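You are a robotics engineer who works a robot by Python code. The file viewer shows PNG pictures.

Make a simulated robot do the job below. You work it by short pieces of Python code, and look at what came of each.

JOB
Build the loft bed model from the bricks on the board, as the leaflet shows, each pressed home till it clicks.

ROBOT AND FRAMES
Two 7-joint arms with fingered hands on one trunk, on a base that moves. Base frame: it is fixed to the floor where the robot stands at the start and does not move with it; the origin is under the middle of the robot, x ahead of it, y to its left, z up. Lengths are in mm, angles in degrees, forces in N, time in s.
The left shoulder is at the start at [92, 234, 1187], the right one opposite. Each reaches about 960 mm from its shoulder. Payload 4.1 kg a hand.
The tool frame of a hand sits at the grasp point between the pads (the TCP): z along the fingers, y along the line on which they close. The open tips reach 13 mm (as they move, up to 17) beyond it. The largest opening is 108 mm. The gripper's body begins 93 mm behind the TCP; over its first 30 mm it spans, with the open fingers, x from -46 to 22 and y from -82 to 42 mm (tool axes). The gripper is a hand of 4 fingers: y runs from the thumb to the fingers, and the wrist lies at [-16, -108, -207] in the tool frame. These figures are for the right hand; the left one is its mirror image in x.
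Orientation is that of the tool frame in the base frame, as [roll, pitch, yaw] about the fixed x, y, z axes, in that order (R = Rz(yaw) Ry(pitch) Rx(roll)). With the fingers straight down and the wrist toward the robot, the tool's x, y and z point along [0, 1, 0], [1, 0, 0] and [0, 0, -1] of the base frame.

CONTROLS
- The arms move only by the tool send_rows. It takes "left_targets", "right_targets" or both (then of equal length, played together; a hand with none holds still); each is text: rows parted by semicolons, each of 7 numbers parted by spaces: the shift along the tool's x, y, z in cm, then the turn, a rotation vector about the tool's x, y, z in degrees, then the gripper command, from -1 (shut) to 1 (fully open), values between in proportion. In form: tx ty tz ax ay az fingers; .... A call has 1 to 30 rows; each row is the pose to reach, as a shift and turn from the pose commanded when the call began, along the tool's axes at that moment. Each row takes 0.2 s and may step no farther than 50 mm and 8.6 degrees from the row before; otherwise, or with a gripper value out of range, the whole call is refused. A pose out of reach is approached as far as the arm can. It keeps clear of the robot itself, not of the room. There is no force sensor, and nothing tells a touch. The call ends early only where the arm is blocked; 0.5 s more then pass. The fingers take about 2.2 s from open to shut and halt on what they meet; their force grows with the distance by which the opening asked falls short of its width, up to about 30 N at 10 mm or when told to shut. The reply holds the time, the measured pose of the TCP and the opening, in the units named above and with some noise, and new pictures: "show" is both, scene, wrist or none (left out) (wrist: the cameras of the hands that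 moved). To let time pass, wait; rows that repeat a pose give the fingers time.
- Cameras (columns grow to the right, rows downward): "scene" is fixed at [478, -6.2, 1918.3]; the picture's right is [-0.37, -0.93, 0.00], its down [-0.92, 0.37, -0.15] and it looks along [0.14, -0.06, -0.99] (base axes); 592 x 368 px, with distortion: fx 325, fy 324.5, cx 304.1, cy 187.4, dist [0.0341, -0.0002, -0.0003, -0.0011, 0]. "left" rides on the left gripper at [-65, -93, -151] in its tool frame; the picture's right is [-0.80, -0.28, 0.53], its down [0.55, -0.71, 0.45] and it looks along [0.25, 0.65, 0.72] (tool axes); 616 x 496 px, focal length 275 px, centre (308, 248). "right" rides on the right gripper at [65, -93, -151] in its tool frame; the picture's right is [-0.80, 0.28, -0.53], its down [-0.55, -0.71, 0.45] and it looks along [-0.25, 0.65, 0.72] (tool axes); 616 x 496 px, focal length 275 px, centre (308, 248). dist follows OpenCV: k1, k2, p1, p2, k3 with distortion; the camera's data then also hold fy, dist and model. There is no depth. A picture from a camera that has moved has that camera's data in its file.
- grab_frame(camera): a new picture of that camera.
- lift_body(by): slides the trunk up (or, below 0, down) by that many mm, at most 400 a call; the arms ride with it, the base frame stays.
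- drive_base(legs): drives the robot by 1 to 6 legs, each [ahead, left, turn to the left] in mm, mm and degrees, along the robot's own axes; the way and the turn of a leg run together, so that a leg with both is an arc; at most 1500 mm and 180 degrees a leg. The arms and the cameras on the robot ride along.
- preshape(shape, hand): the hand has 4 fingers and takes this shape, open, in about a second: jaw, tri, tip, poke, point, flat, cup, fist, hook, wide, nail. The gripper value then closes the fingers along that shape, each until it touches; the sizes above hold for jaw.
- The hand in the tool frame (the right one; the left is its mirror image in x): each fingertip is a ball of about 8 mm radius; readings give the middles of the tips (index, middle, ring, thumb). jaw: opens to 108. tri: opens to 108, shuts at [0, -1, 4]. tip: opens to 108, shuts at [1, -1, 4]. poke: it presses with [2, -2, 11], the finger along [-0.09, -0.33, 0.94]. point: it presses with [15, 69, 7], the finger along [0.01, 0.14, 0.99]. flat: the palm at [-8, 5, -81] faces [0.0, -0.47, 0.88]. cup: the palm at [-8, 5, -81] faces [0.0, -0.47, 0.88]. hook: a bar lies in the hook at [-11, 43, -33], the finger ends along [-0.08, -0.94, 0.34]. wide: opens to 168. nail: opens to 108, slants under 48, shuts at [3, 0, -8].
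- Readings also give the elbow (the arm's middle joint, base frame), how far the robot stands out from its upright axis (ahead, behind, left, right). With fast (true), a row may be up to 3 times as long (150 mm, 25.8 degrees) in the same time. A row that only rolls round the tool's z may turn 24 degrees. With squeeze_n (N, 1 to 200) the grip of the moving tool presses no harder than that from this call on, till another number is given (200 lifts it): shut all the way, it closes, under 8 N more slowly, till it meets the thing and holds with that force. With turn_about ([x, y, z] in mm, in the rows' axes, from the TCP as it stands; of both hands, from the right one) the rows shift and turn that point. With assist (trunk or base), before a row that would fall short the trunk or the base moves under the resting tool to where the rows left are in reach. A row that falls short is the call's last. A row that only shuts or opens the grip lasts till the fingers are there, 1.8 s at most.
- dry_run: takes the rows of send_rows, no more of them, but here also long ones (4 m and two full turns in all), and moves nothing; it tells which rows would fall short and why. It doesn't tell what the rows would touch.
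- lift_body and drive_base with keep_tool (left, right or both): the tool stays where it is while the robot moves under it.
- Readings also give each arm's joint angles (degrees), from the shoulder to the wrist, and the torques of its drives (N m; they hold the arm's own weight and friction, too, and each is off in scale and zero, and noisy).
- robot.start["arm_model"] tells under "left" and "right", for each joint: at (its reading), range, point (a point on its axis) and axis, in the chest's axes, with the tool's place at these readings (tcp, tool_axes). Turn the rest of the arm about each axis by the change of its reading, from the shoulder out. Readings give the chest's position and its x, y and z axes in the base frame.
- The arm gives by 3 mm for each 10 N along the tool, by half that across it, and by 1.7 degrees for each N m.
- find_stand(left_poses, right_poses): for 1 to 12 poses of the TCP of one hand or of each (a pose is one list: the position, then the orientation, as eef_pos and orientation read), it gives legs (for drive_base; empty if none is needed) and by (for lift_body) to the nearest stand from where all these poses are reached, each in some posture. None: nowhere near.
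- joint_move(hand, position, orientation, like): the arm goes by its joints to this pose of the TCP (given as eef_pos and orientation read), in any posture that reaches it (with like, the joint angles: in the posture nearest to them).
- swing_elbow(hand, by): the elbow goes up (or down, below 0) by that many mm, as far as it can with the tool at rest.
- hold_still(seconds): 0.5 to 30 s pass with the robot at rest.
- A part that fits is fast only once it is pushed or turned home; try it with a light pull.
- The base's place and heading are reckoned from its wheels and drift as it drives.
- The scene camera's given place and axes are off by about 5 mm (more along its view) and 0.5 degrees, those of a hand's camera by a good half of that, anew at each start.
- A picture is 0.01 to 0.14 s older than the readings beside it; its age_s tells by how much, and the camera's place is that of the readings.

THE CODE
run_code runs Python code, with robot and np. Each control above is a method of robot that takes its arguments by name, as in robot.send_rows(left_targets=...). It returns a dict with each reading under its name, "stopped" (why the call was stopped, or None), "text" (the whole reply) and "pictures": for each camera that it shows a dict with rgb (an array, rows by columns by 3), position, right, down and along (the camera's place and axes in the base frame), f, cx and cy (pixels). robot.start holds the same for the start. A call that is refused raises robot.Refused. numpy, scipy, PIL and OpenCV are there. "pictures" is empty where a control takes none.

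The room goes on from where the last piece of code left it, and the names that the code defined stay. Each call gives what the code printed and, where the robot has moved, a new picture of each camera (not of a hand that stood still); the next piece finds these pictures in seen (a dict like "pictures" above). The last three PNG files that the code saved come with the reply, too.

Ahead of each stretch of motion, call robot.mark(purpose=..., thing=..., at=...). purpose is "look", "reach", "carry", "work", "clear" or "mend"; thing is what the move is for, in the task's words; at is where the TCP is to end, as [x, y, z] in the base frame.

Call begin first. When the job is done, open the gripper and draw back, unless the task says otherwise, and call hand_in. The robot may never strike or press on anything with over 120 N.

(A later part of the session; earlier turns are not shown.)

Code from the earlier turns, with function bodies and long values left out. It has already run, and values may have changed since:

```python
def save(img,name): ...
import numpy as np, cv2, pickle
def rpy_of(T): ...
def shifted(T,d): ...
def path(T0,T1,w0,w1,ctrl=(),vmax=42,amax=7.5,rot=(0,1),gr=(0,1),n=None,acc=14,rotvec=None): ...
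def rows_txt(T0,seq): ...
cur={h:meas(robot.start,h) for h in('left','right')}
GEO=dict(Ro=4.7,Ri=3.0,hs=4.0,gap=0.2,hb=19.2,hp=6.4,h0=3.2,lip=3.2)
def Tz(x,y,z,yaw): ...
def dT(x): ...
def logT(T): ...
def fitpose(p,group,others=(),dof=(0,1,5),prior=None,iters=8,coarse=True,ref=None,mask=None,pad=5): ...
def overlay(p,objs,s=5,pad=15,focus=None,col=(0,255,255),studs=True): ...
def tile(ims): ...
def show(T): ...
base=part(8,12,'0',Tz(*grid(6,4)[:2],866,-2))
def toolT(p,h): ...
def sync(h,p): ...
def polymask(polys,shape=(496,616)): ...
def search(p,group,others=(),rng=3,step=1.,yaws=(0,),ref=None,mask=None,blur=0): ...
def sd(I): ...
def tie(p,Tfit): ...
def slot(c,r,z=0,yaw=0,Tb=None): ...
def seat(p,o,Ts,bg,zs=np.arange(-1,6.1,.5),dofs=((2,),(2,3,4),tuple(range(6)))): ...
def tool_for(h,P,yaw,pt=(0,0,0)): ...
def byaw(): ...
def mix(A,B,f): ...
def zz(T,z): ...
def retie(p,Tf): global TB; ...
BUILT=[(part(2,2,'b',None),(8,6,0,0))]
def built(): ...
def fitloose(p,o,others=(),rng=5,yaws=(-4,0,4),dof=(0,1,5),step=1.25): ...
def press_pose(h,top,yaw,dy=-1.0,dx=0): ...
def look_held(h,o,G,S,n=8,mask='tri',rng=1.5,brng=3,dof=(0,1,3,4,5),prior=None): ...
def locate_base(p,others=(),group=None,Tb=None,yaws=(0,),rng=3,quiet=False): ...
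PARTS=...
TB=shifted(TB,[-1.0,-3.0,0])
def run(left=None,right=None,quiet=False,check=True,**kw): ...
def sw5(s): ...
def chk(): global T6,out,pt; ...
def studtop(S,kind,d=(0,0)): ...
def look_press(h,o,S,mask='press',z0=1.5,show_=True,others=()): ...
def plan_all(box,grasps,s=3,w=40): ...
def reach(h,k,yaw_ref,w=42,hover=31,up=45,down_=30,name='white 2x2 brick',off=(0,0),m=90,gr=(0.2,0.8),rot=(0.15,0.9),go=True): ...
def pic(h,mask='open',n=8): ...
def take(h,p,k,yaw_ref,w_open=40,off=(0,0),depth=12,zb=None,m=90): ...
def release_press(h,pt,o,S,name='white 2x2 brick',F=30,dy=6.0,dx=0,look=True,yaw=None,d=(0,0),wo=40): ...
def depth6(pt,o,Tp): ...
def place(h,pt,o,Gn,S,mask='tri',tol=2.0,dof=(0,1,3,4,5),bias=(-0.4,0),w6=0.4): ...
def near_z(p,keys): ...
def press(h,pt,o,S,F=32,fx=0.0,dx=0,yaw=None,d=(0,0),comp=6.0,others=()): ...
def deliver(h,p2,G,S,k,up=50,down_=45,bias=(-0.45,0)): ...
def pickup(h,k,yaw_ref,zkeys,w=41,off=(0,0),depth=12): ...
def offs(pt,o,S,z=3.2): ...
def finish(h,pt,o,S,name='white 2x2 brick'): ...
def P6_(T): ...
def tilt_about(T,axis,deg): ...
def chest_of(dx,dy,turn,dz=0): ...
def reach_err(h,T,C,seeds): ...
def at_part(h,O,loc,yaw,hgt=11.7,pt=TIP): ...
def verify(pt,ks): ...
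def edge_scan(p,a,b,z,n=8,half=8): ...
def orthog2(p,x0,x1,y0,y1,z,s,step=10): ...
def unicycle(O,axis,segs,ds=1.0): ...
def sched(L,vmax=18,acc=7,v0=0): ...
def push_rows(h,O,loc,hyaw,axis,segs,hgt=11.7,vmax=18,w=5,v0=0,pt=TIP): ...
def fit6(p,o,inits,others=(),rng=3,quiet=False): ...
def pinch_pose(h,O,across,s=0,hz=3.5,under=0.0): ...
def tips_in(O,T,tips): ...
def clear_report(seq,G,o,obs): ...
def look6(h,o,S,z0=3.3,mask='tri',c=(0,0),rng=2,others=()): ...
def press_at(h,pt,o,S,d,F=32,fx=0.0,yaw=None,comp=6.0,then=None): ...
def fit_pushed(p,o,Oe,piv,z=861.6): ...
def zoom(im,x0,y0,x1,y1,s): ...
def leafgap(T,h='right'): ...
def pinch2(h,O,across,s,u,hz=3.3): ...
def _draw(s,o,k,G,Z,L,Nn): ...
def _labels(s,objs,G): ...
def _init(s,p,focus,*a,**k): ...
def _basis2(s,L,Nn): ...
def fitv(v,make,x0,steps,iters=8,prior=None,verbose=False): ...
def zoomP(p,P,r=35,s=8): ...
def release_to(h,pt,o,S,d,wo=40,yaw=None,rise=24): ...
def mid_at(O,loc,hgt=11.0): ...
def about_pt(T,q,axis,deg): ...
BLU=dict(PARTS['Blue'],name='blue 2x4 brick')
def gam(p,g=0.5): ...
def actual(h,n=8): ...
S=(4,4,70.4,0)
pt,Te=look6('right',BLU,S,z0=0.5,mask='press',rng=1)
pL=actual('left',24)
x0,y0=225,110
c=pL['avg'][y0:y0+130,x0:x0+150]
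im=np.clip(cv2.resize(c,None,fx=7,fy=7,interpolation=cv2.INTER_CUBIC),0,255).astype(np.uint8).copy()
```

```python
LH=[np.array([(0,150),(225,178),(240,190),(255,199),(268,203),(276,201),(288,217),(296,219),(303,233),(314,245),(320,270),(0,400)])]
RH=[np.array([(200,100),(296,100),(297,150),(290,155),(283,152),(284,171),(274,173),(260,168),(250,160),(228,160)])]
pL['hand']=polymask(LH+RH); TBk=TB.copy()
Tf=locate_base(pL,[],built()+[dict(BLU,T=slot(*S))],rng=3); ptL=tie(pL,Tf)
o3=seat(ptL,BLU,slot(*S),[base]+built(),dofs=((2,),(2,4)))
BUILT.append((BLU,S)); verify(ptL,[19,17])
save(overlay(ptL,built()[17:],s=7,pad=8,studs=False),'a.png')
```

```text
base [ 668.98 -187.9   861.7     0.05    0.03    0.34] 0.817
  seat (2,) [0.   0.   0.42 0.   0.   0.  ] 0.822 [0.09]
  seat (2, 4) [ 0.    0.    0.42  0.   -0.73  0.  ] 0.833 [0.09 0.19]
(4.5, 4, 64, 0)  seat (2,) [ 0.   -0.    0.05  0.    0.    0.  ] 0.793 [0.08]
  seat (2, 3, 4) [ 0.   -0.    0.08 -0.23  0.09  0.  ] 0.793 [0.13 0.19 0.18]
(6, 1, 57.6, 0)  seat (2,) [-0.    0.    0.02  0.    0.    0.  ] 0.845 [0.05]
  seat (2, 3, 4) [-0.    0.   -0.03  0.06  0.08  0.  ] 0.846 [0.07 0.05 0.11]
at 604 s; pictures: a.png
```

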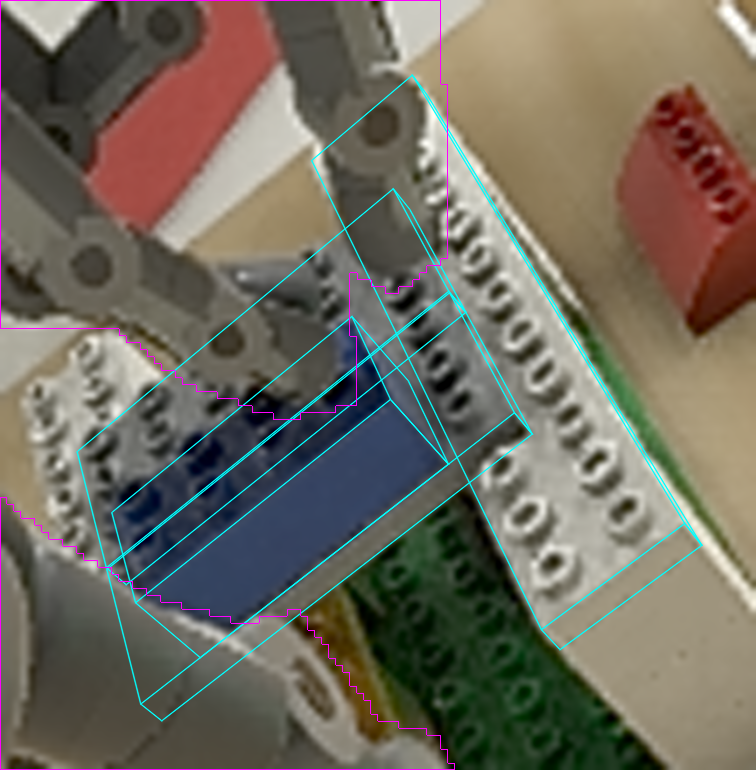

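```python
BUILT.pop(); sync('right',pt); T=cur['right']
Tn=press_pose('right',studtop(S,'b',(22,0))+[0,0,6],byaw(),dy=10.5)
robot.mark(purpose='work',thing='blue 2x4 brick',at=list(Tn[:3,3]-[0,0,6]))
r=run(right=path(T,Tn,5,5,ctrl=[T[:3,3]+[4,0,6],Tn[:3,3]+[-4,0,6]],acc=12))
p=pic('right','press'); pt=retie(p,locate_base(p,[dict(BLU,T=slot(*S))],built(),rng=1.5)); o3=seat(pt,BLU,slot(*S),[base]+built(),dofs=((2,),(2,3,4)))
r=press_at('right',pt,BLU,S,(22,0),F=40)
p=pic('right','press'); pt=retie(p,locate_base(p,[dict(BLU,T=slot(*S))],built(),rng=3)); o3=seat(pt,BLU,slot(*S),[base]+built(),dofs=((2,),(2,3,4)))
pL=actual('left',24); c=pL['avg'][y0:y0+130,x0:x0+150]; im=np.clip(cv2.resize(c,None,fx=7,fy=7,interpolation=cv2.INTER_CUBIC),0,255).astype(np.uint8).copy(); save(im,'a.png')
```

```text
right t 605.3 [680.1, -158.5, 978.0] [-179.7, 0.0, 90.4] m-cmd [ 1.9 -1.2 -0.2] [-0.   0.3  0.1] m-raw [-0.5 -0.7 -0.2] chest z 1160.8 w 5.7 tips [[9.3, 9.9, 4.3], [-8.7, 9.6, 4.2], [0.7, -11.5, 3.4]] 
base [ 667.31 -189.48  862.89    0.06    0.18    0.31] 0.823
  seat (2,) [0.  0.  0.1 0.  0.  0. ] 0.697 [0.08]
  seat (2, 3, 4) [ 0.    0.    0.7  -0.   -0.97  0.  ] 0.715 [0.19 0.17 0.16]
right t 607.9 [673.2, -157.3, 979.8] [-179.9, 0.0, 90.3] m-cmd [-0.2  0.2  1.1] [ 0.   0.1 -0. ] m-raw [-1.3 -0.1  0.5] chest z 1160.6 w 4.3 tips [[10.4, 10.6, 5.0], [-8.7, 9.6, 4.2], [0.7, -11.5, 3.4]] 
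base [ 666.3  -189.84  863.03    0.02    0.21    0.24] 0.823
  seat (2,) [ 0.    0.    0.25  0.    0.   -0.  ] 0.681 [0.1]
  seat (2, 3, 4) [ 0.    0.    0.34 -0.21  0.06 -0.  ] 0.688 [0.23 0.2  0.2 ]
at 608 s; pictures: scene, right, a.png
```

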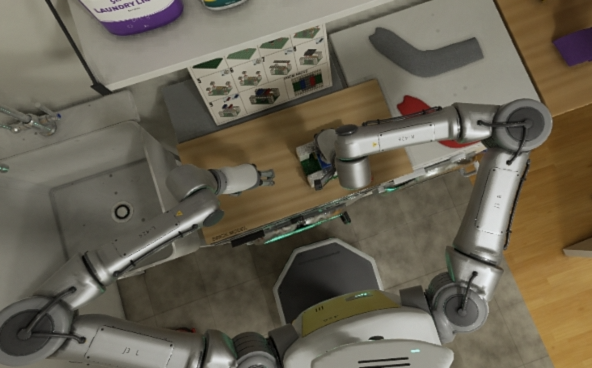

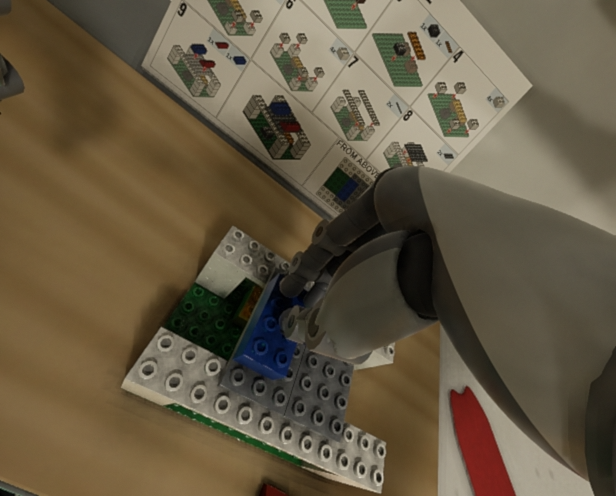

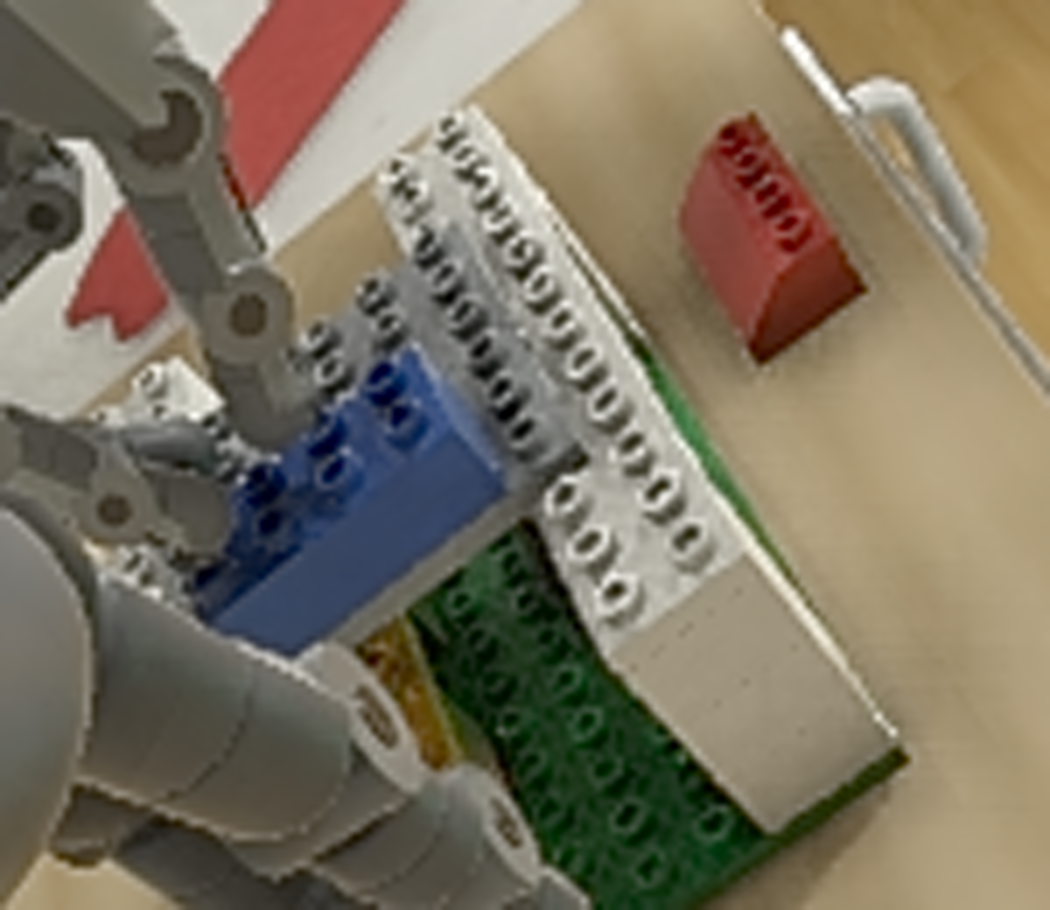

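```python
RH=[np.array([(200,100),(262,100),(268,150),(273,168),(264,176),(259,186),(254,192),(230,190),(200,190)])]
pL['hand']=polymask(LH+RH)
Tf=locate_base(pL,[],built()+[dict(BLU,T=slot(*S))],rng=3); ptL=tie(pL,Tf)
o3=seat(ptL,BLU,slot(*S),[base]+built(),dofs=((2,),(2,4)))
RD=fitloose(ptL,PARTS['Red'],rng=3,step=1.5,yaws=(0,)); PARTS['Red']=RD
sync('right',pt); T=cur['right']; yw=rpy_of(RD['T'])[2]
Tg=tool_for('right',(RD['T']@[-3.5,0,10.5,1])[:3],yw-90,(0,0,4)); Th=shifted(Tg,[0,0,32]); print(show(Tg))
seq=path(T,Th,5,76,ctrl=[T[:3,3]+[0,0,25],T[:3,3]+[-70,-50,40],Th[:3,3]+[-6,0,85],Th[:3,3]+[-2,0,40]],rot=(0.05,0.72),gr=(0.1,0.75),acc=10,vmax=36)
print(len(seq),[U[:3,3].round().tolist() for U,w in seq])
d=robot.dry_run(right_targets=rows_txt(T,seq+[(Tg,76)])); print(d['text'][:700])
print('front of model x',slot(8,0)[0,3],' hand +x extent',[(Tg@[25,y,-60,1])[0].round() for y in (-70,0,70)])
```

```text
base [ 668.99 -188.11  861.58    0.03    0.11    0.39] 0.811
  seat (2,) [ 0.    0.    0.04  0.    0.   -0.  ] 0.77 [0.11]
  seat (2, 4) [ 0.    0.   -0.09  0.    0.55 -0.  ] 0.776 [0.12 0.21]
  loose [ 566.66 -257.62  862.      0.      0.     -3.02] 0.84 [0.07 0.08 0.16]
[ 563.16 -257.43  876.5   180.      0.     -3.02]
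19 [[671.0, -158.0, 984.0], [662.0, -164.0, 993.0], [652.0, -172.0, 998.0], [643.0, -179.0, 1000.0], [636.0, -185.0, 1001.0], [630.0, -190.0, 1001.0], [624.0, -196.0, 1001.0], [618.0, -200.0, 1001.0], [613.0, -205.0, 1000.0], [607.0, -210.0, 999.0], [602.0, -215.0, 997.0], [596.0, -220.0, 994.0], [590.0, -226.0, 991.0], [584.0, -232.0, 986.0], [575.0, -241.0, 977.0], [564.0, -254.0, 951.0], [562.0, -257.0, 927.0], [563.0, -257.0, 913.0], [563.0, -257.0, 908.0]]
every row is in reach
right fingertips at the last pose, as now bent (base frame): [[574.0, -269.0, 872.0], [555.0, -267.0, 873.0], [538.0, -248.0, 936.0], [566.0, -246.0, 874.0]]
front of model x 602.4360648187935  hand +x extent [np.float64(592.0), np.float64(588.0), np.float64(584.0)]
at 608 s; pictures: scene
```

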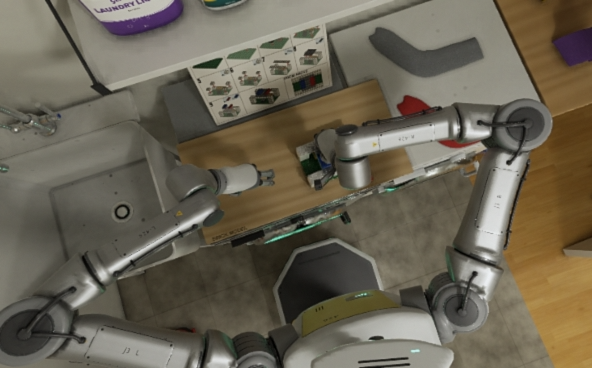

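```python
BUILT.append((BLU,S))
robot.mark(purpose='reach',thing='red 2x4 slope brick',at=list(Tg[:3,3]))
r=run(right=seq)
pR=pic('right','long',n=16); RD=fitloose(pR,RD,rng=3,step=1.5,yaws=(0,)); Tt=toolT(pR,'right'); print('tool',show(Tt),tips_in(RD['T'],Tt,pR['tips']))
Tq6=fit6(pR,RD,[RD['T']],rng=0)
save(overlay(pR,[RD],s=5,pad=35),'a.png')
```

```text
right t 612.2 [565.6, -258.3, 909.5] [179.9, 0.2, -3.0] m-cmd [ 2.4 -0.9  1. ] [-0.1  0.2  0. ] m-raw [ 0.2 -0.7  0.3] chest z 1161.7 w 73.3 tips [[8.7, 44.1, 4.0], [-9.3, 45.7, 3.8], [-4.9, -44.9, 2.1]] 
  loose [ 566.69 -256.79  862.      0.      0.     -3.06] 0.77 [0.02 0.03 0.06]
tool [ 564.83 -257.17  909.95  179.95    0.18   -3.02] [[6.9, -44.6, 44.0], [-11.1, -46.2, 44.2], [-6.8, 44.4, 45.8]]
  fit6 [ 566.48 -256.72  861.67    0.75    0.42   -3.35] 0.788 [0.05 0.09 0.13 0.13 0.15 0.07]
at 612 s; pictures: scene, right, a.png
```

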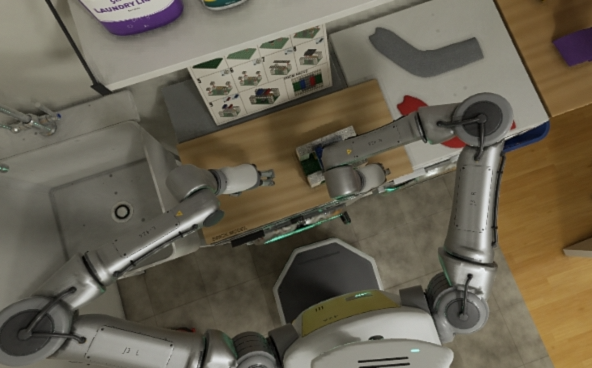

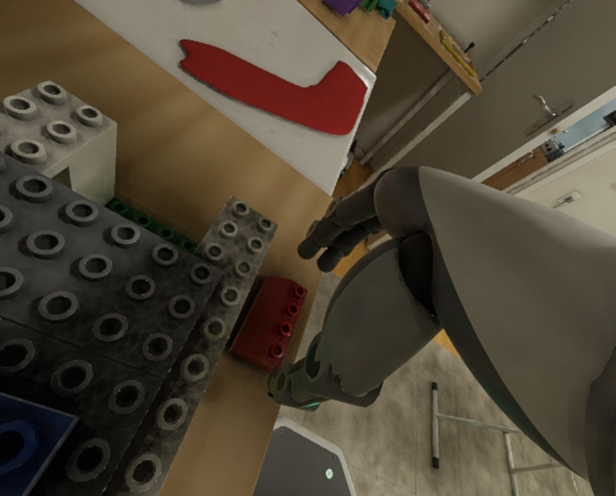

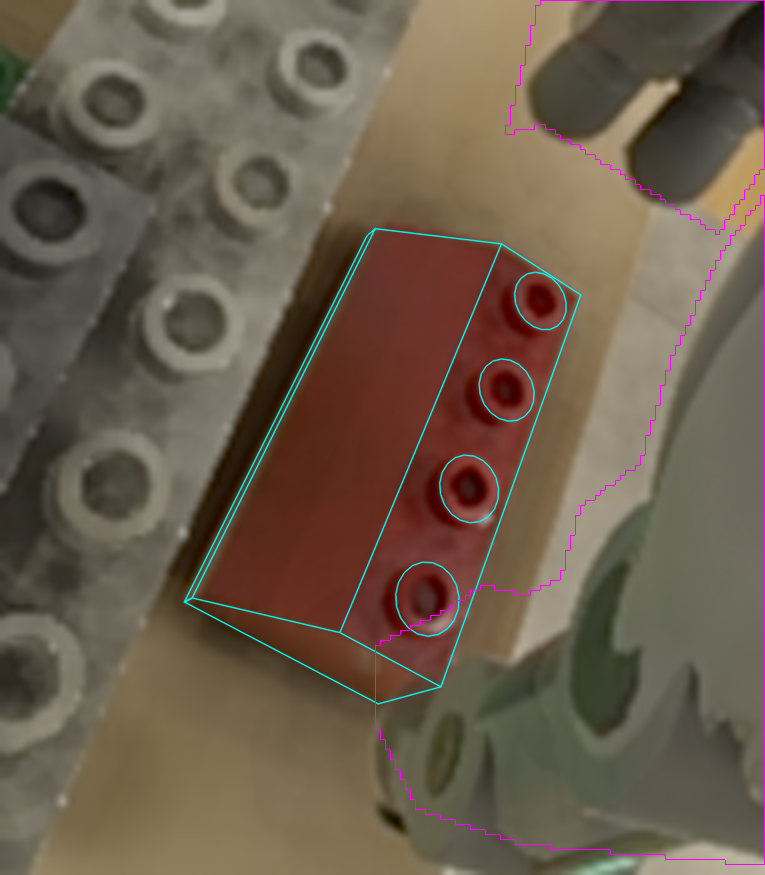

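```python
sync('right',pR); PARTS['Red']=RD; T=cur['right']; yw=rpy_of(RD['T'])[2]
Tg=tool_for('right',(RD['T']@[-2.8,0,10.4,1])[:3],yw-90,(0,0,4))
r=run(right=path(T,Tg,76,76,ctrl=[zz(Tg,(T[2,3]*2+Tg[2,3])/3)[:3,3]],vmax=12,acc=6,rot=(0,.6)))
pR=pic('right','long',n=16); Tt=toolT(pR,'right')
bgm=[base]+built(); RD2=fitloose(pR,RD,bgm,rng=1.5,step=1.5,yaws=(0,)); print('tool',show(Tt),tips_in(RD2['T'],Tt,pR['tips']),tips_in(RD['T'],Tt,pR['tips']))
save(overlay(pR,[RD2],s=5,pad=35),'a.png')
```

```text
right t 613.4 [563.2, -255.8, 876.2] [179.9, 0.2, -3.0] m-cmd [-0.7  0.8 -0.2] [-0.1  0.2  0.1] m-raw [-1.2  1.2  0.5] chest z 1161.7 w 73.3 tips [[8.7, 44.1, 4.0], [-9.3, 45.7, 3.8], [-4.9, -44.9, 2.1]] 
  loose [ 565.49 -256.62  862.      0.      0.     -2.61] 0.71 [0.03 0.04 0.08]
tool [ 563.64 -256.59  876.86  179.92    0.19   -3.02] [[6.5, -44.2, 10.9], [-11.5, -45.7, 11.2], [-6.4, 44.9, 12.7]] [[5.7, -44.1, 10.9], [-12.3, -45.7, 11.2], [-8.0, 44.9, 12.7]]
at 613 s; pictures: scene, right, a.png
```

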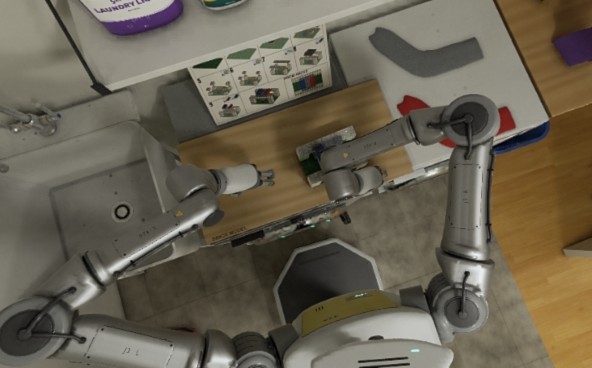

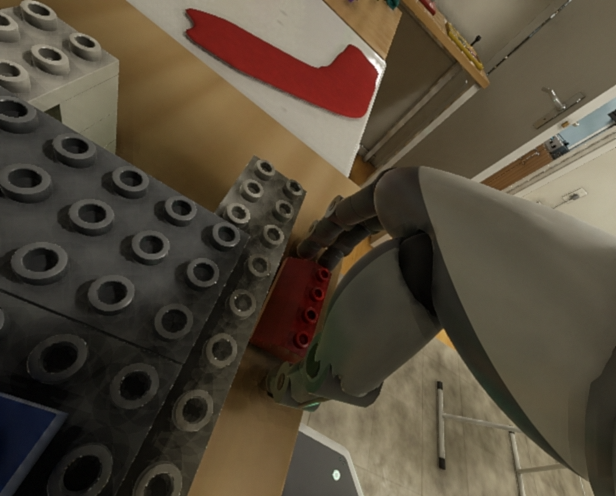

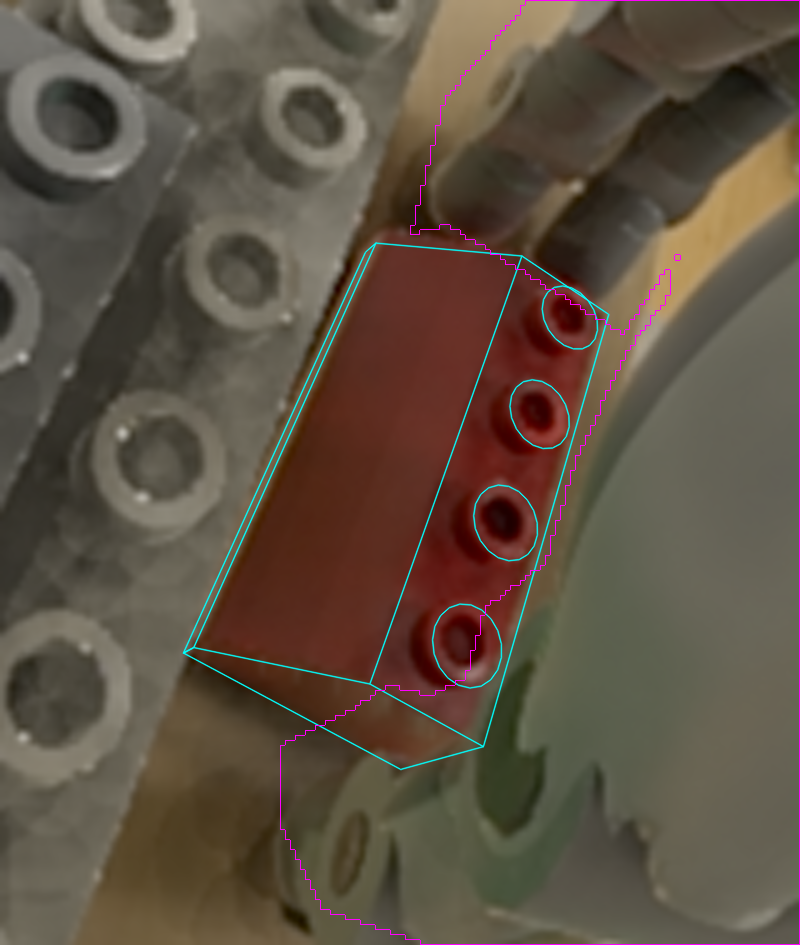

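```python
T=shifted(cur['right'],[-0.3,0,-0.3])
r=run(right=[(T,72),(T,50)],squeeze_n=15)
pR=pic('right','long',n=24); Tt=toolT(pR,'right'); best=None
for lip in (3.2,4.8,6.4,8.0):
    GEO['lip']=lip; T1=search(pR,[RD2],bgm,rng=1.5,step=1.5); Tq,I,e=fitpose(pR,[dict(RD,T=T1)],bgm,dof=(0,1,5),coarse=False,iters=10); print(lip,show(Tq),round(e,3))
    if best is None or e>best[0]: best=(e,lip,Tq)
GEO['lip']=best[1]; Tq=best[2]; G=np.linalg.inv(Tt)@Tq; print('G',show(G),tips_in(Tq,Tt,pR['tips']))
Tq6,I,e=fitpose(pR,[dict(RD,T=Tq)],bgm,dof=range(6),coarse=False,iters=12); print('G6',show(np.linalg.inv(Tt)@Tq6),e)
save(overlay(pR,[dict(RD,T=Tq)],s=5,pad=35),'a.png')
```

```text
right t 614.9 [563.1, -255.6, 876.5] [180.0, 0.2, -3.0] m-cmd [-0.5  1.   0.4] [0.  0.2 0.1] m-raw [-1.   1.4  1.1] chest z 1161.7 w 58.2 tips [[8.9, 38.0, 3.8], [-8.7, 38.0, 4.3], [-3.8, -37.3, 3.2]] 
3.2 [ 565.66 -257.15  862.      0.      0.     -2.71] 0.674
4.8 [ 565.93 -257.24  862.      0.      0.     -2.86] 0.735
6.4 [ 566.15 -257.28  862.      0.      0.     -2.97] 0.776
8.0 [ 566.41 -257.32  862.      0.      0.     -3.04] 0.765
G [   2.65    0.73   15.11 -179.98    0.18   -0.04] [[6.3, -37.3, 11.3], [-11.3, -37.3, 10.9], [-6.4, 38.0, 11.9]]
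G6 [  2.34   1.23  15.84 179.72  -0.2   -0.15] 0.7807591
at 615 s; pictures: scene, right, a.png
```

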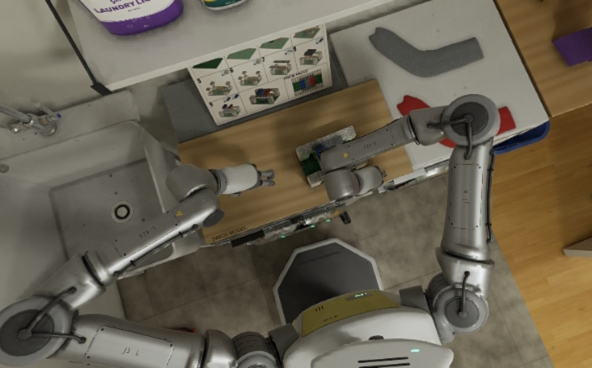

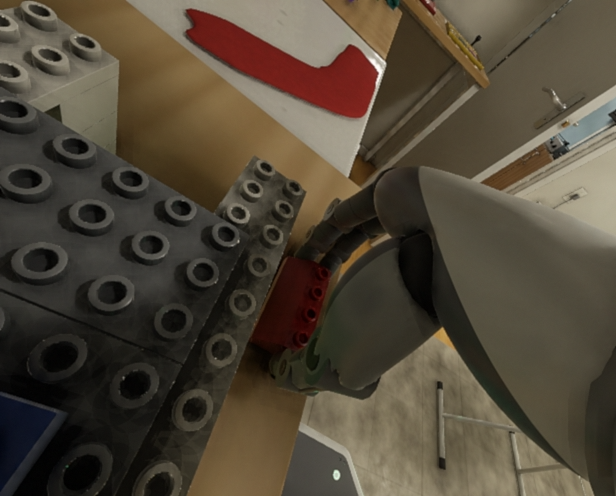

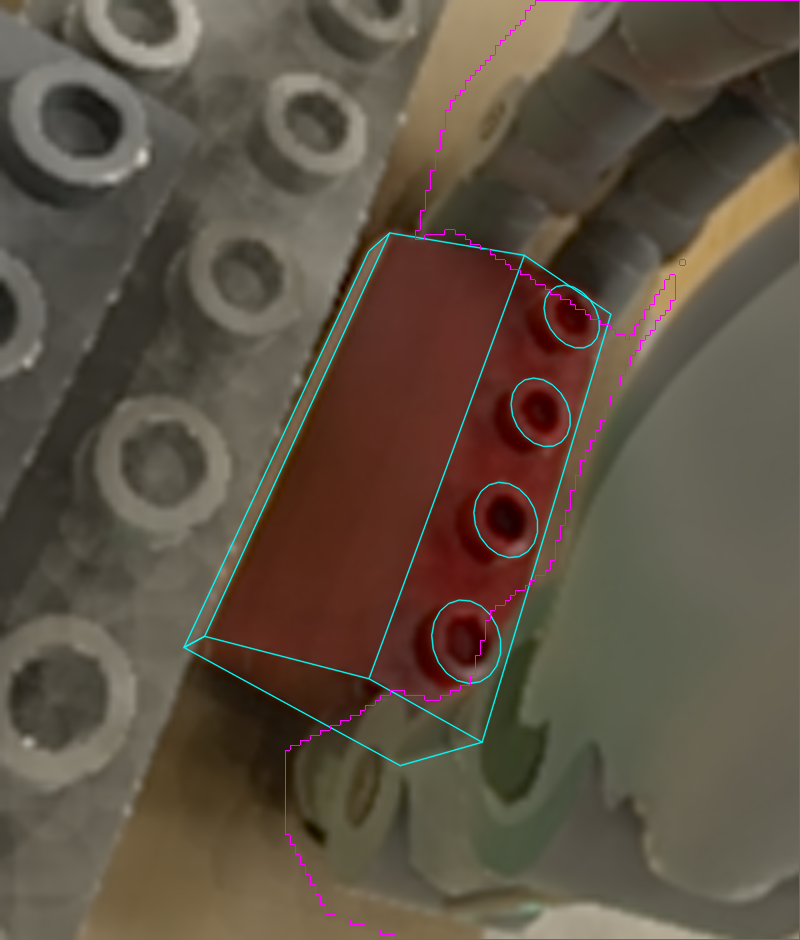

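```python
G=mix(G,np.linalg.inv(Tt)@Tq6,0.3); S=(8,4,70.4,90); sync('right',pR); T=cur['right']
Th=slot(*S)@Tz(0,0,13,0)@np.linalg.inv(G); print(show(Th))
seq=path(T,Th,50,50,ctrl=[T[:3,3]+[-3,0,70],T[:3,3]+[-8,0,135],Th[:3,3]+[-35,-12,45],Th[:3,3]+[0,0,25]],rot=(0.33,0.93),acc=10,vmax=36)
cl_=clear_report(seq,G,RD,built()[:20]); cb=clear_report(seq,G,RD,built()[20:]); print(len(seq),cl_,[d for d,z in cb])
assert all(d>12 or z>948 for d,z in cl_)
robot.mark(purpose='carry',thing='red 2x4 slope brick',at=list((slot(*S)@np.linalg.inv(G))[:3,3]))
r=run(right=seq); PARTS.pop('Red')
pt,Tp,Gn=look_held('right',RD,G,S,mask='long',brng=3,rng=1.5); G6=depth6(pt,RD,Tp)
print('blue',end=''); o3=seat(pt,BLU,slot(*BUILT[20][1]),[base]+built()[:20]+[dict(RD,T=Tp)],dofs=((2,),(2,3,4)))
save(overlay(pt,built()[20:]+[dict(RD,T=Tp)],s=4,pad=40),'a.png')
```

```text
[ 665.58 -224.39  965.73 -179.93    0.07   90.17]
19 [(19, 867), (20, 881), (20, 905), (15, 939), (7, 954), (-2, 962), (-11, 967), (-13, 972), (-14, 975), (-9, 978), (-10, 979), (-15, 980), (-12, 981), (-9, 980), (-16, 979), (-23, 975), (-19, 967), (-16, 955), (-16, 950)] [73, 73, 73, 68, 64, 61, 58, 56, 54, 52, 50, 47, 44, 42, 39, 37, 34, 32, 32]
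right t 619.2 [664.4, -225.4, 963.8] [180.0, -0.1, 90.3] m-cmd [-1.2 -1.  -1.9] [ 0.2 -0.1  0.1] m-raw [-1.6 -0.1 -0.3] chest z 1161.6 w 57.6 tips [[8.9, 38.0, 3.8], [-8.7, 38.0, 4.3], [-3.8, -37.3, 3.2]] 
base [ 667.05 -190.35  862.18   -0.15    0.17    0.34] 0.801
tool [ 663.83 -225.29  963.73  179.88   -0.21   90.21] tool-cmd [-1.75 -0.9  -2.  ]
part 0.81 in tool [  2.86   0.55  15.32 179.92  -0.28  -0.25] ycue 0.18
ERR [-0.    2.84 11.02 -0.2   0.07  0.12]  with old G [-0.31  2.51 11.02 -0.19 -0.27 -0.06]
  6dof in tool [  2.74   0.79  15.8  179.93  -0.05  -0.28] 0.808 ycue 0.42
blue  seat (2,) [0.   0.   0.17 0.   0.   0.  ] 0.738 [0.04]
  seat (2, 3, 4) [ 0.    0.    0.17 -0.26 -0.08  0.  ] 0.744 [0.06 0.05 0.08]
at 619 s; pictures: scene, right, a.png
```

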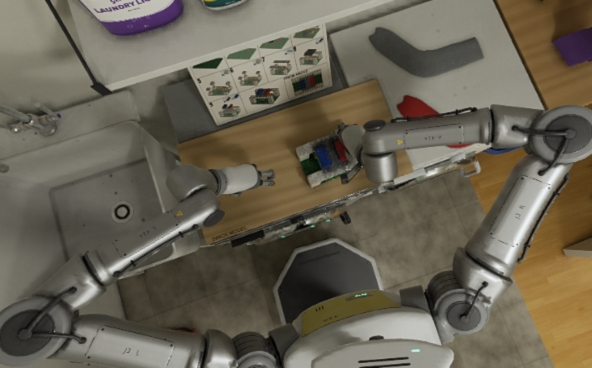

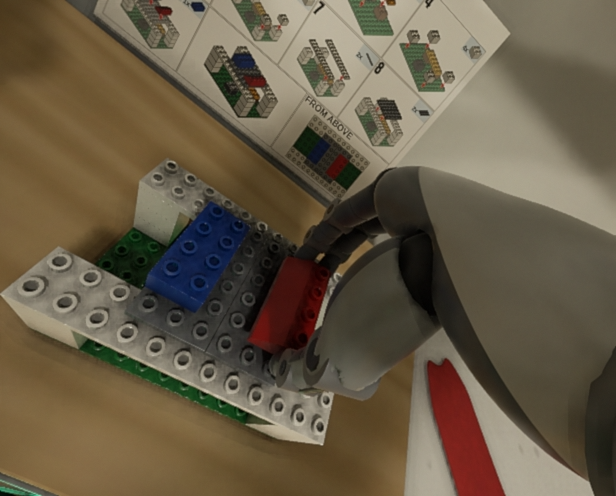

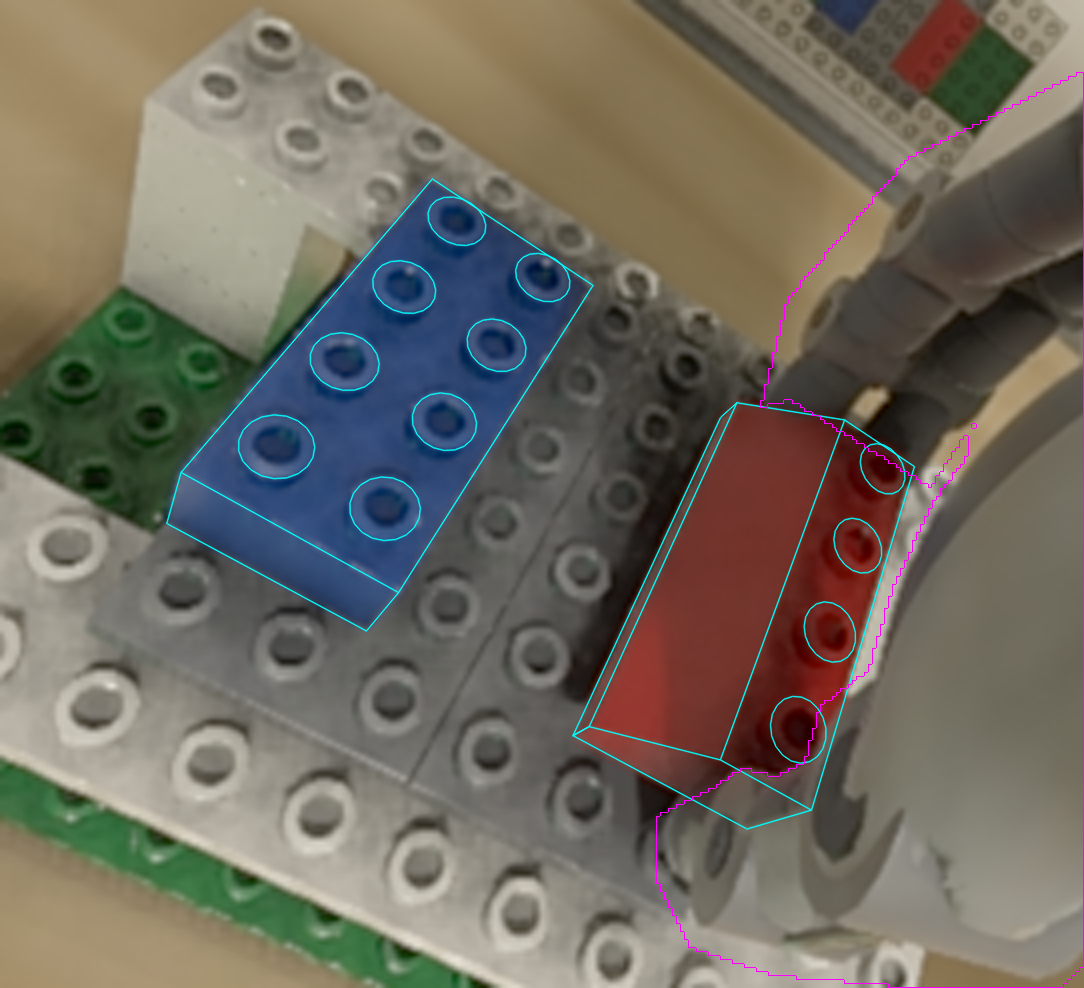

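```python
Gm=mix(Gn,G6,0.3)
pt,Tp,Gm,out=place('right',pt,RD,Gm,S,mask='long',bias=(0,0))
if out is not None: pt,Te=look6('right',RD,S,mask='long',rng=1)
```

```text
right t 620.3 [666.0, -224.7, 960.5] [180.0, -0.2, 90.2] m-cmd [-0.1  0.5  1.4] [-0.  -0.1  0.1] m-raw [-2.3  0.6  1. ] chest z 1161.6 w 57.6 tips [[9.4, 38.4, 5.0], [-8.7, 38.0, 4.3], [-3.8, -37.3, 3.2]] 
base [ 666.72 -190.06  862.5    -0.06    0.16    0.31] 0.806
tool [ 665.61 -224.79  959.98  179.88   -0.22   90.13] tool-cmd [-0.48  0.45  0.92]
part 0.81 in tool [  2.99   0.65  15.47 179.8   -0.54  -0.87] ycue 0.16
ERR [ 0.33  0.61  7.12 -0.32  0.32  0.69]  with old G [ 0.16  0.64  7.12 -0.19 -0.01  0.07]
  6dof in tool [  2.74   1.45  16.52 179.21   0.37  -1.05] 0.82 ycue 0.83
right t 621.6 [667.4, -224.7, 955.2] [-179.8, 0.1, 89.6] m-cmd [1.5 0.2 1.4] [-0.2 -0.1 -0. ] m-raw [-1.2  0.7  1.9] chest z 1160.1 w 57.2 tips [[10.1, 36.5, 3.8], [-8.4, 37.3, 4.2], [-3.8, -37.3, 3.2]] 
force [-0.1 -1.  -7.3]
base [ 667.01 -189.81  862.19   -0.1     0.18    0.31] 0.798
tool [ 667.14 -225.03  955.6  -179.91    0.02   89.62]
   [-0.55 -1.98  1.   -1.34 -2.1   1.05] 0.8 in tool [ 2.7  2.  17.2] ycue 1.91
   [-0.02 -0.79  2.5  -0.42 -1.31  0.74] 0.796 in tool [ 3.2  0.8 15.7] ycue 0.93
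   [ 0.81  0.32  4.1   0.29 -1.64  0.42] 0.772 in tool [ 4.  -0.3 14.1] ycue -0.05
base [ 667.01 -189.82  862.19   -0.1     0.18    0.31] 0.8
tool [ 667.15 -225.03  955.59 -179.9     0.01   89.62] | part [-0.24 -1.31  1.85 -0.93 -1.72  0.89] 0.798 in tool [  2.99   1.36  16.33 178.96   1.72  -1.59]
at 622 s; pictures: scene, right, a.png
```

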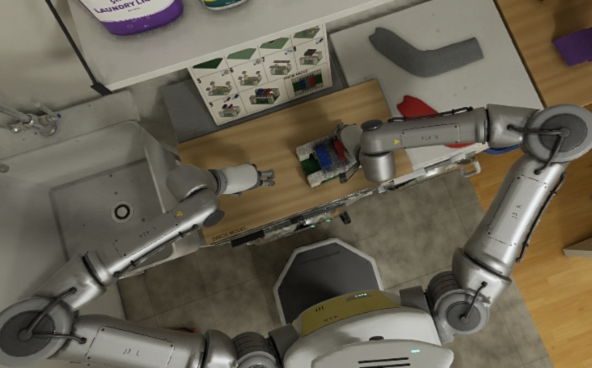

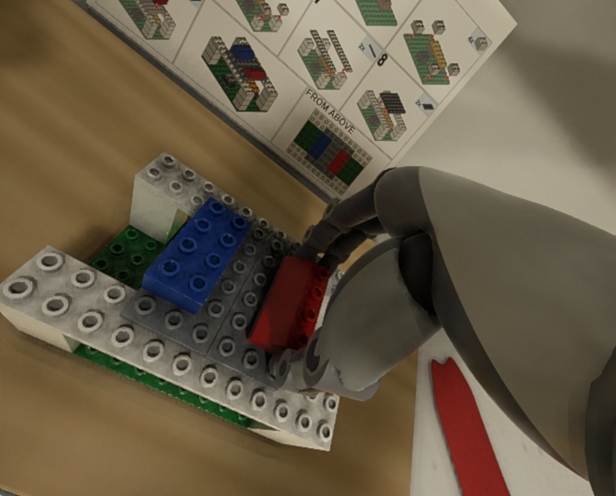

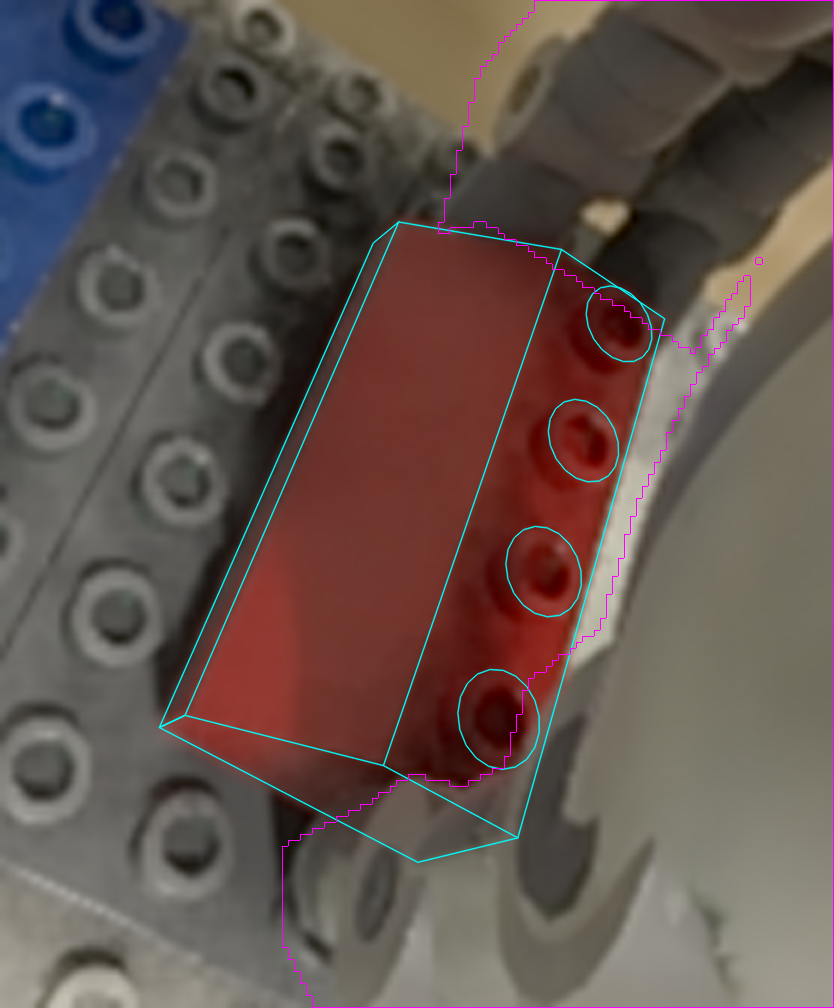

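```python
YR=byaw()-90; RD['name']='red 2x4 slope brick'
def release_turn(h,pt,o,S,d,wo,yaw):
    Ta=toolT(pt,h); cur[h]=shifted(Ta,[0,0,-1.0]); T=cur[h]
    Tn=press_pose(h,studtop(S,o['kind'],d)+[0,0,10],yaw,dy=10.5); zt=Tn[2,3]+5
    up_=[(zz(T,T[2,3]+z),wo) for z in (0,4,13,23)]; Tu=up_[-1][0]
    seq=path(Tu,Tn,wo,5,ctrl=[zz(Tu,zt+6)[:3,3],zz(Tn,zt+4)[:3,3]],acc=10,vmax=22,rot=(0.12,1.0))
    seq=[(U,max(wo-8.5*i,5)) for i,(U,w) in enumerate(seq)]
    return up_+seq,Tn
seq,Tn=release_turn('right',pt,RD,S,(-2.5,-16),73,YR)
print(len(seq),[(round(U[2,3]),round(rpy_of(U)[2]-90),w) for U,w in seq],show(Tn))
robot.mark(purpose='work',thing='red 2x4 slope brick',at=list(Tn[:3,3]-[0,0,10]))
r=run(right=seq)
pt,Te=look6('right',RD,S,mask='press',rng=1); print(pt['tips'].tolist()); e=offs(pt,RD,S,3.2)
print(tips_in(slot(*S),toolT(pt,'right'),pt['tips']))
save(overlay(pt,[dict(RD,T=Te)],s=5,pad=40),'a.png')
pL=actual('left',24); c=pL['avg'][y0:y0+130,x0:x0+150]; save(np.clip(cv2.resize(c,None,fx=7,fy=7,interpolation=cv2.INTER_CUBIC),0,255).astype(np.uint8),'b.png')
```

```text
19 [(955, 0, 73), (959, 0, 73), (968, 0, 73), (978, 0, 73), (982, -1, 73.0), (985, -5, 64.5), (986, -13, 56.0), (988, -20, 47.5), (988, -27, 39.0), (989, -34, 30.5), (989, -41, 22.0), (989, -48, 13.5), (989, -55, 5.0), (989, -62, 5), (988, -69, 5), (988, -76, 5), (986, -83, 5), (984, -88, 5), (982, -90, 5)] [ 683.14 -213.73  982.2   180.      0.      0.31]
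right t 626.5 [684.3, -212.9, 979.6] [179.9, 0.3, 0.2] m-cmd [ 1.2  0.8 -2.6] [-0.1  0.3 -0.1] m-raw [-0.5  1.2 -1.1] chest z 1159.5 w 4.6 tips [[9.3, 10.5, 4.1], [-10.7, 9.9, 3.8], [1.2, -11.0, 2.8]] 
base [ 667.04 -187.81  862.18    0.1    -0.01    0.24] 0.72
tool [ 683.93 -213.03  980.1   179.77    0.4     0.17] | part [-2.24  0.86 -0.4  -0.8   0.94  0.49] 0.704 in tool [-17.33   8.79  43.26 178.81  -0.72 -90.55]
[[9.3, 10.5, 4.1], [-10.7, 9.9, 3.8], [-27.2, -7.7, -60.1], [1.2, -11.0, 2.8]]
  at z 3.2 [-1.06  0.1   3.2  -0.21  2.83  1.  ] 0.699
[[-3.8, -26.0, 38.6], [-3.2, -6.0, 39.0], [17.7, -18.0, 39.8]]
at 627 s; pictures: scene, right, a.png, b.png
```

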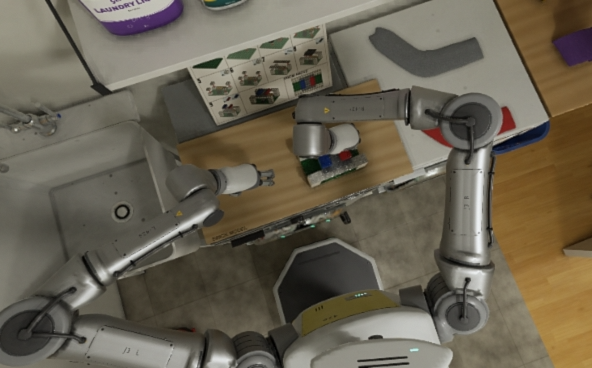

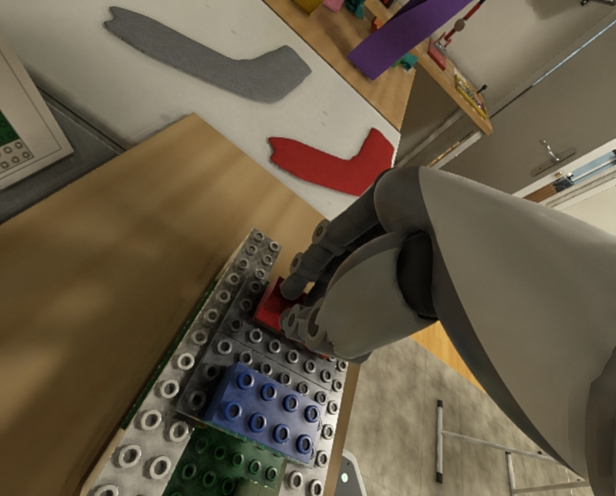

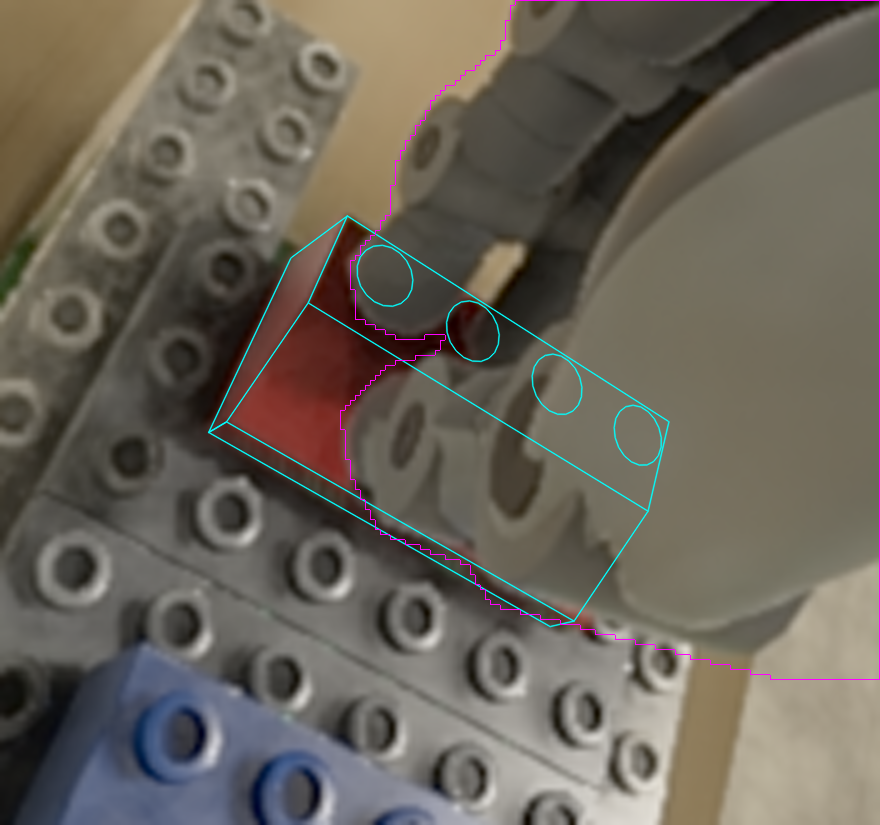

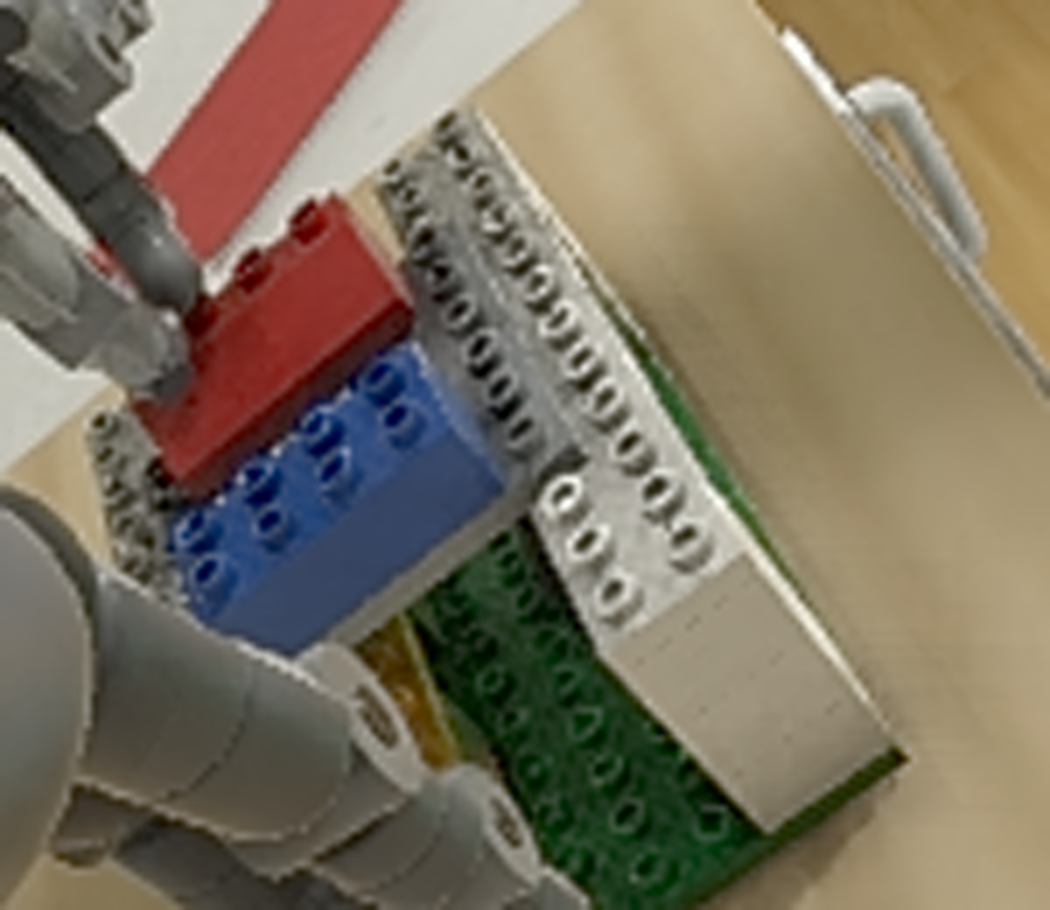

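```python
def side(RHp,o=None,S_=None,z0=3.2,n=24,pL=None):
    pL=actual('left',n) if pL is None else pL
    pL['hand']=polymask(LH+RHp); Tf=locate_base(pL,[dict(o,T=slot(*S_)@Tz(0,0,z0,0))],built(),rng=1.5); return tie(pL,Tf)
RH=[np.array([(200,100),(247,100),(246,125),(255,148),(254,160),(251,167),(245,168),(200,175)])]
ptL=side(RH,RD,S,pL=pL); bgm=[base]+built()
o3=seat(ptL,RD,slot(*S),bgm,dofs=((2,),(2,3,4)))
def stereo(views,o,S,z0):
    Ts=slot(*S); T=Ts@Tz(0,0,z0,0)
    for it in range(3):
        Hs=np.zeros((6,6)); g=np.zeros(6)
        for p in views:
            Ti,I,e=fitpose(p,[dict(o,T=T)],bgm,dof=range(6),coarse=False,iters=4,prior=[1.5,1.5,1.5,3,3,2]); x=logT(np.linalg.inv(T)@Ti)
            Pm=np.diag(1/np.array([1.5,1.5,1.5,3,3,2])**2); Hs+=I; g+=(I+Pm)@x
        T=T@dT(np.linalg.solve(Hs+1e-3*np.eye(6),g))
    print('stereo',logT(np.linalg.inv(Ts)@T).round(2),sd(Hs)); return T
Ts_=stereo([pt,ptL],RD,S,3.2)
save(tile([overlay(ptL,[dict(RD,T=Ts_)],s=9,pad=12),overlay(pt,[dict(RD,T=Ts_)],s=5,pad=12)]),'a.png')
```

```text
base [ 668.76 -187.86  861.57    0.      0.1     0.4 ] 0.79
  seat (2,) [ 0.    0.    3.57  0.    0.   -0.  ] 0.809 [0.08]
  seat (2, 3, 4) [ 0.    0.    3.25  0.27 -2.63 -0.  ] 0.832 [0.08 0.18 0.32]
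stereo [ 0.11  0.07  3.33 -0.05 -1.91  0.43] [0.12 0.07 0.09 0.2  0.27 0.21]
at 627 s; pictures: a.png
```

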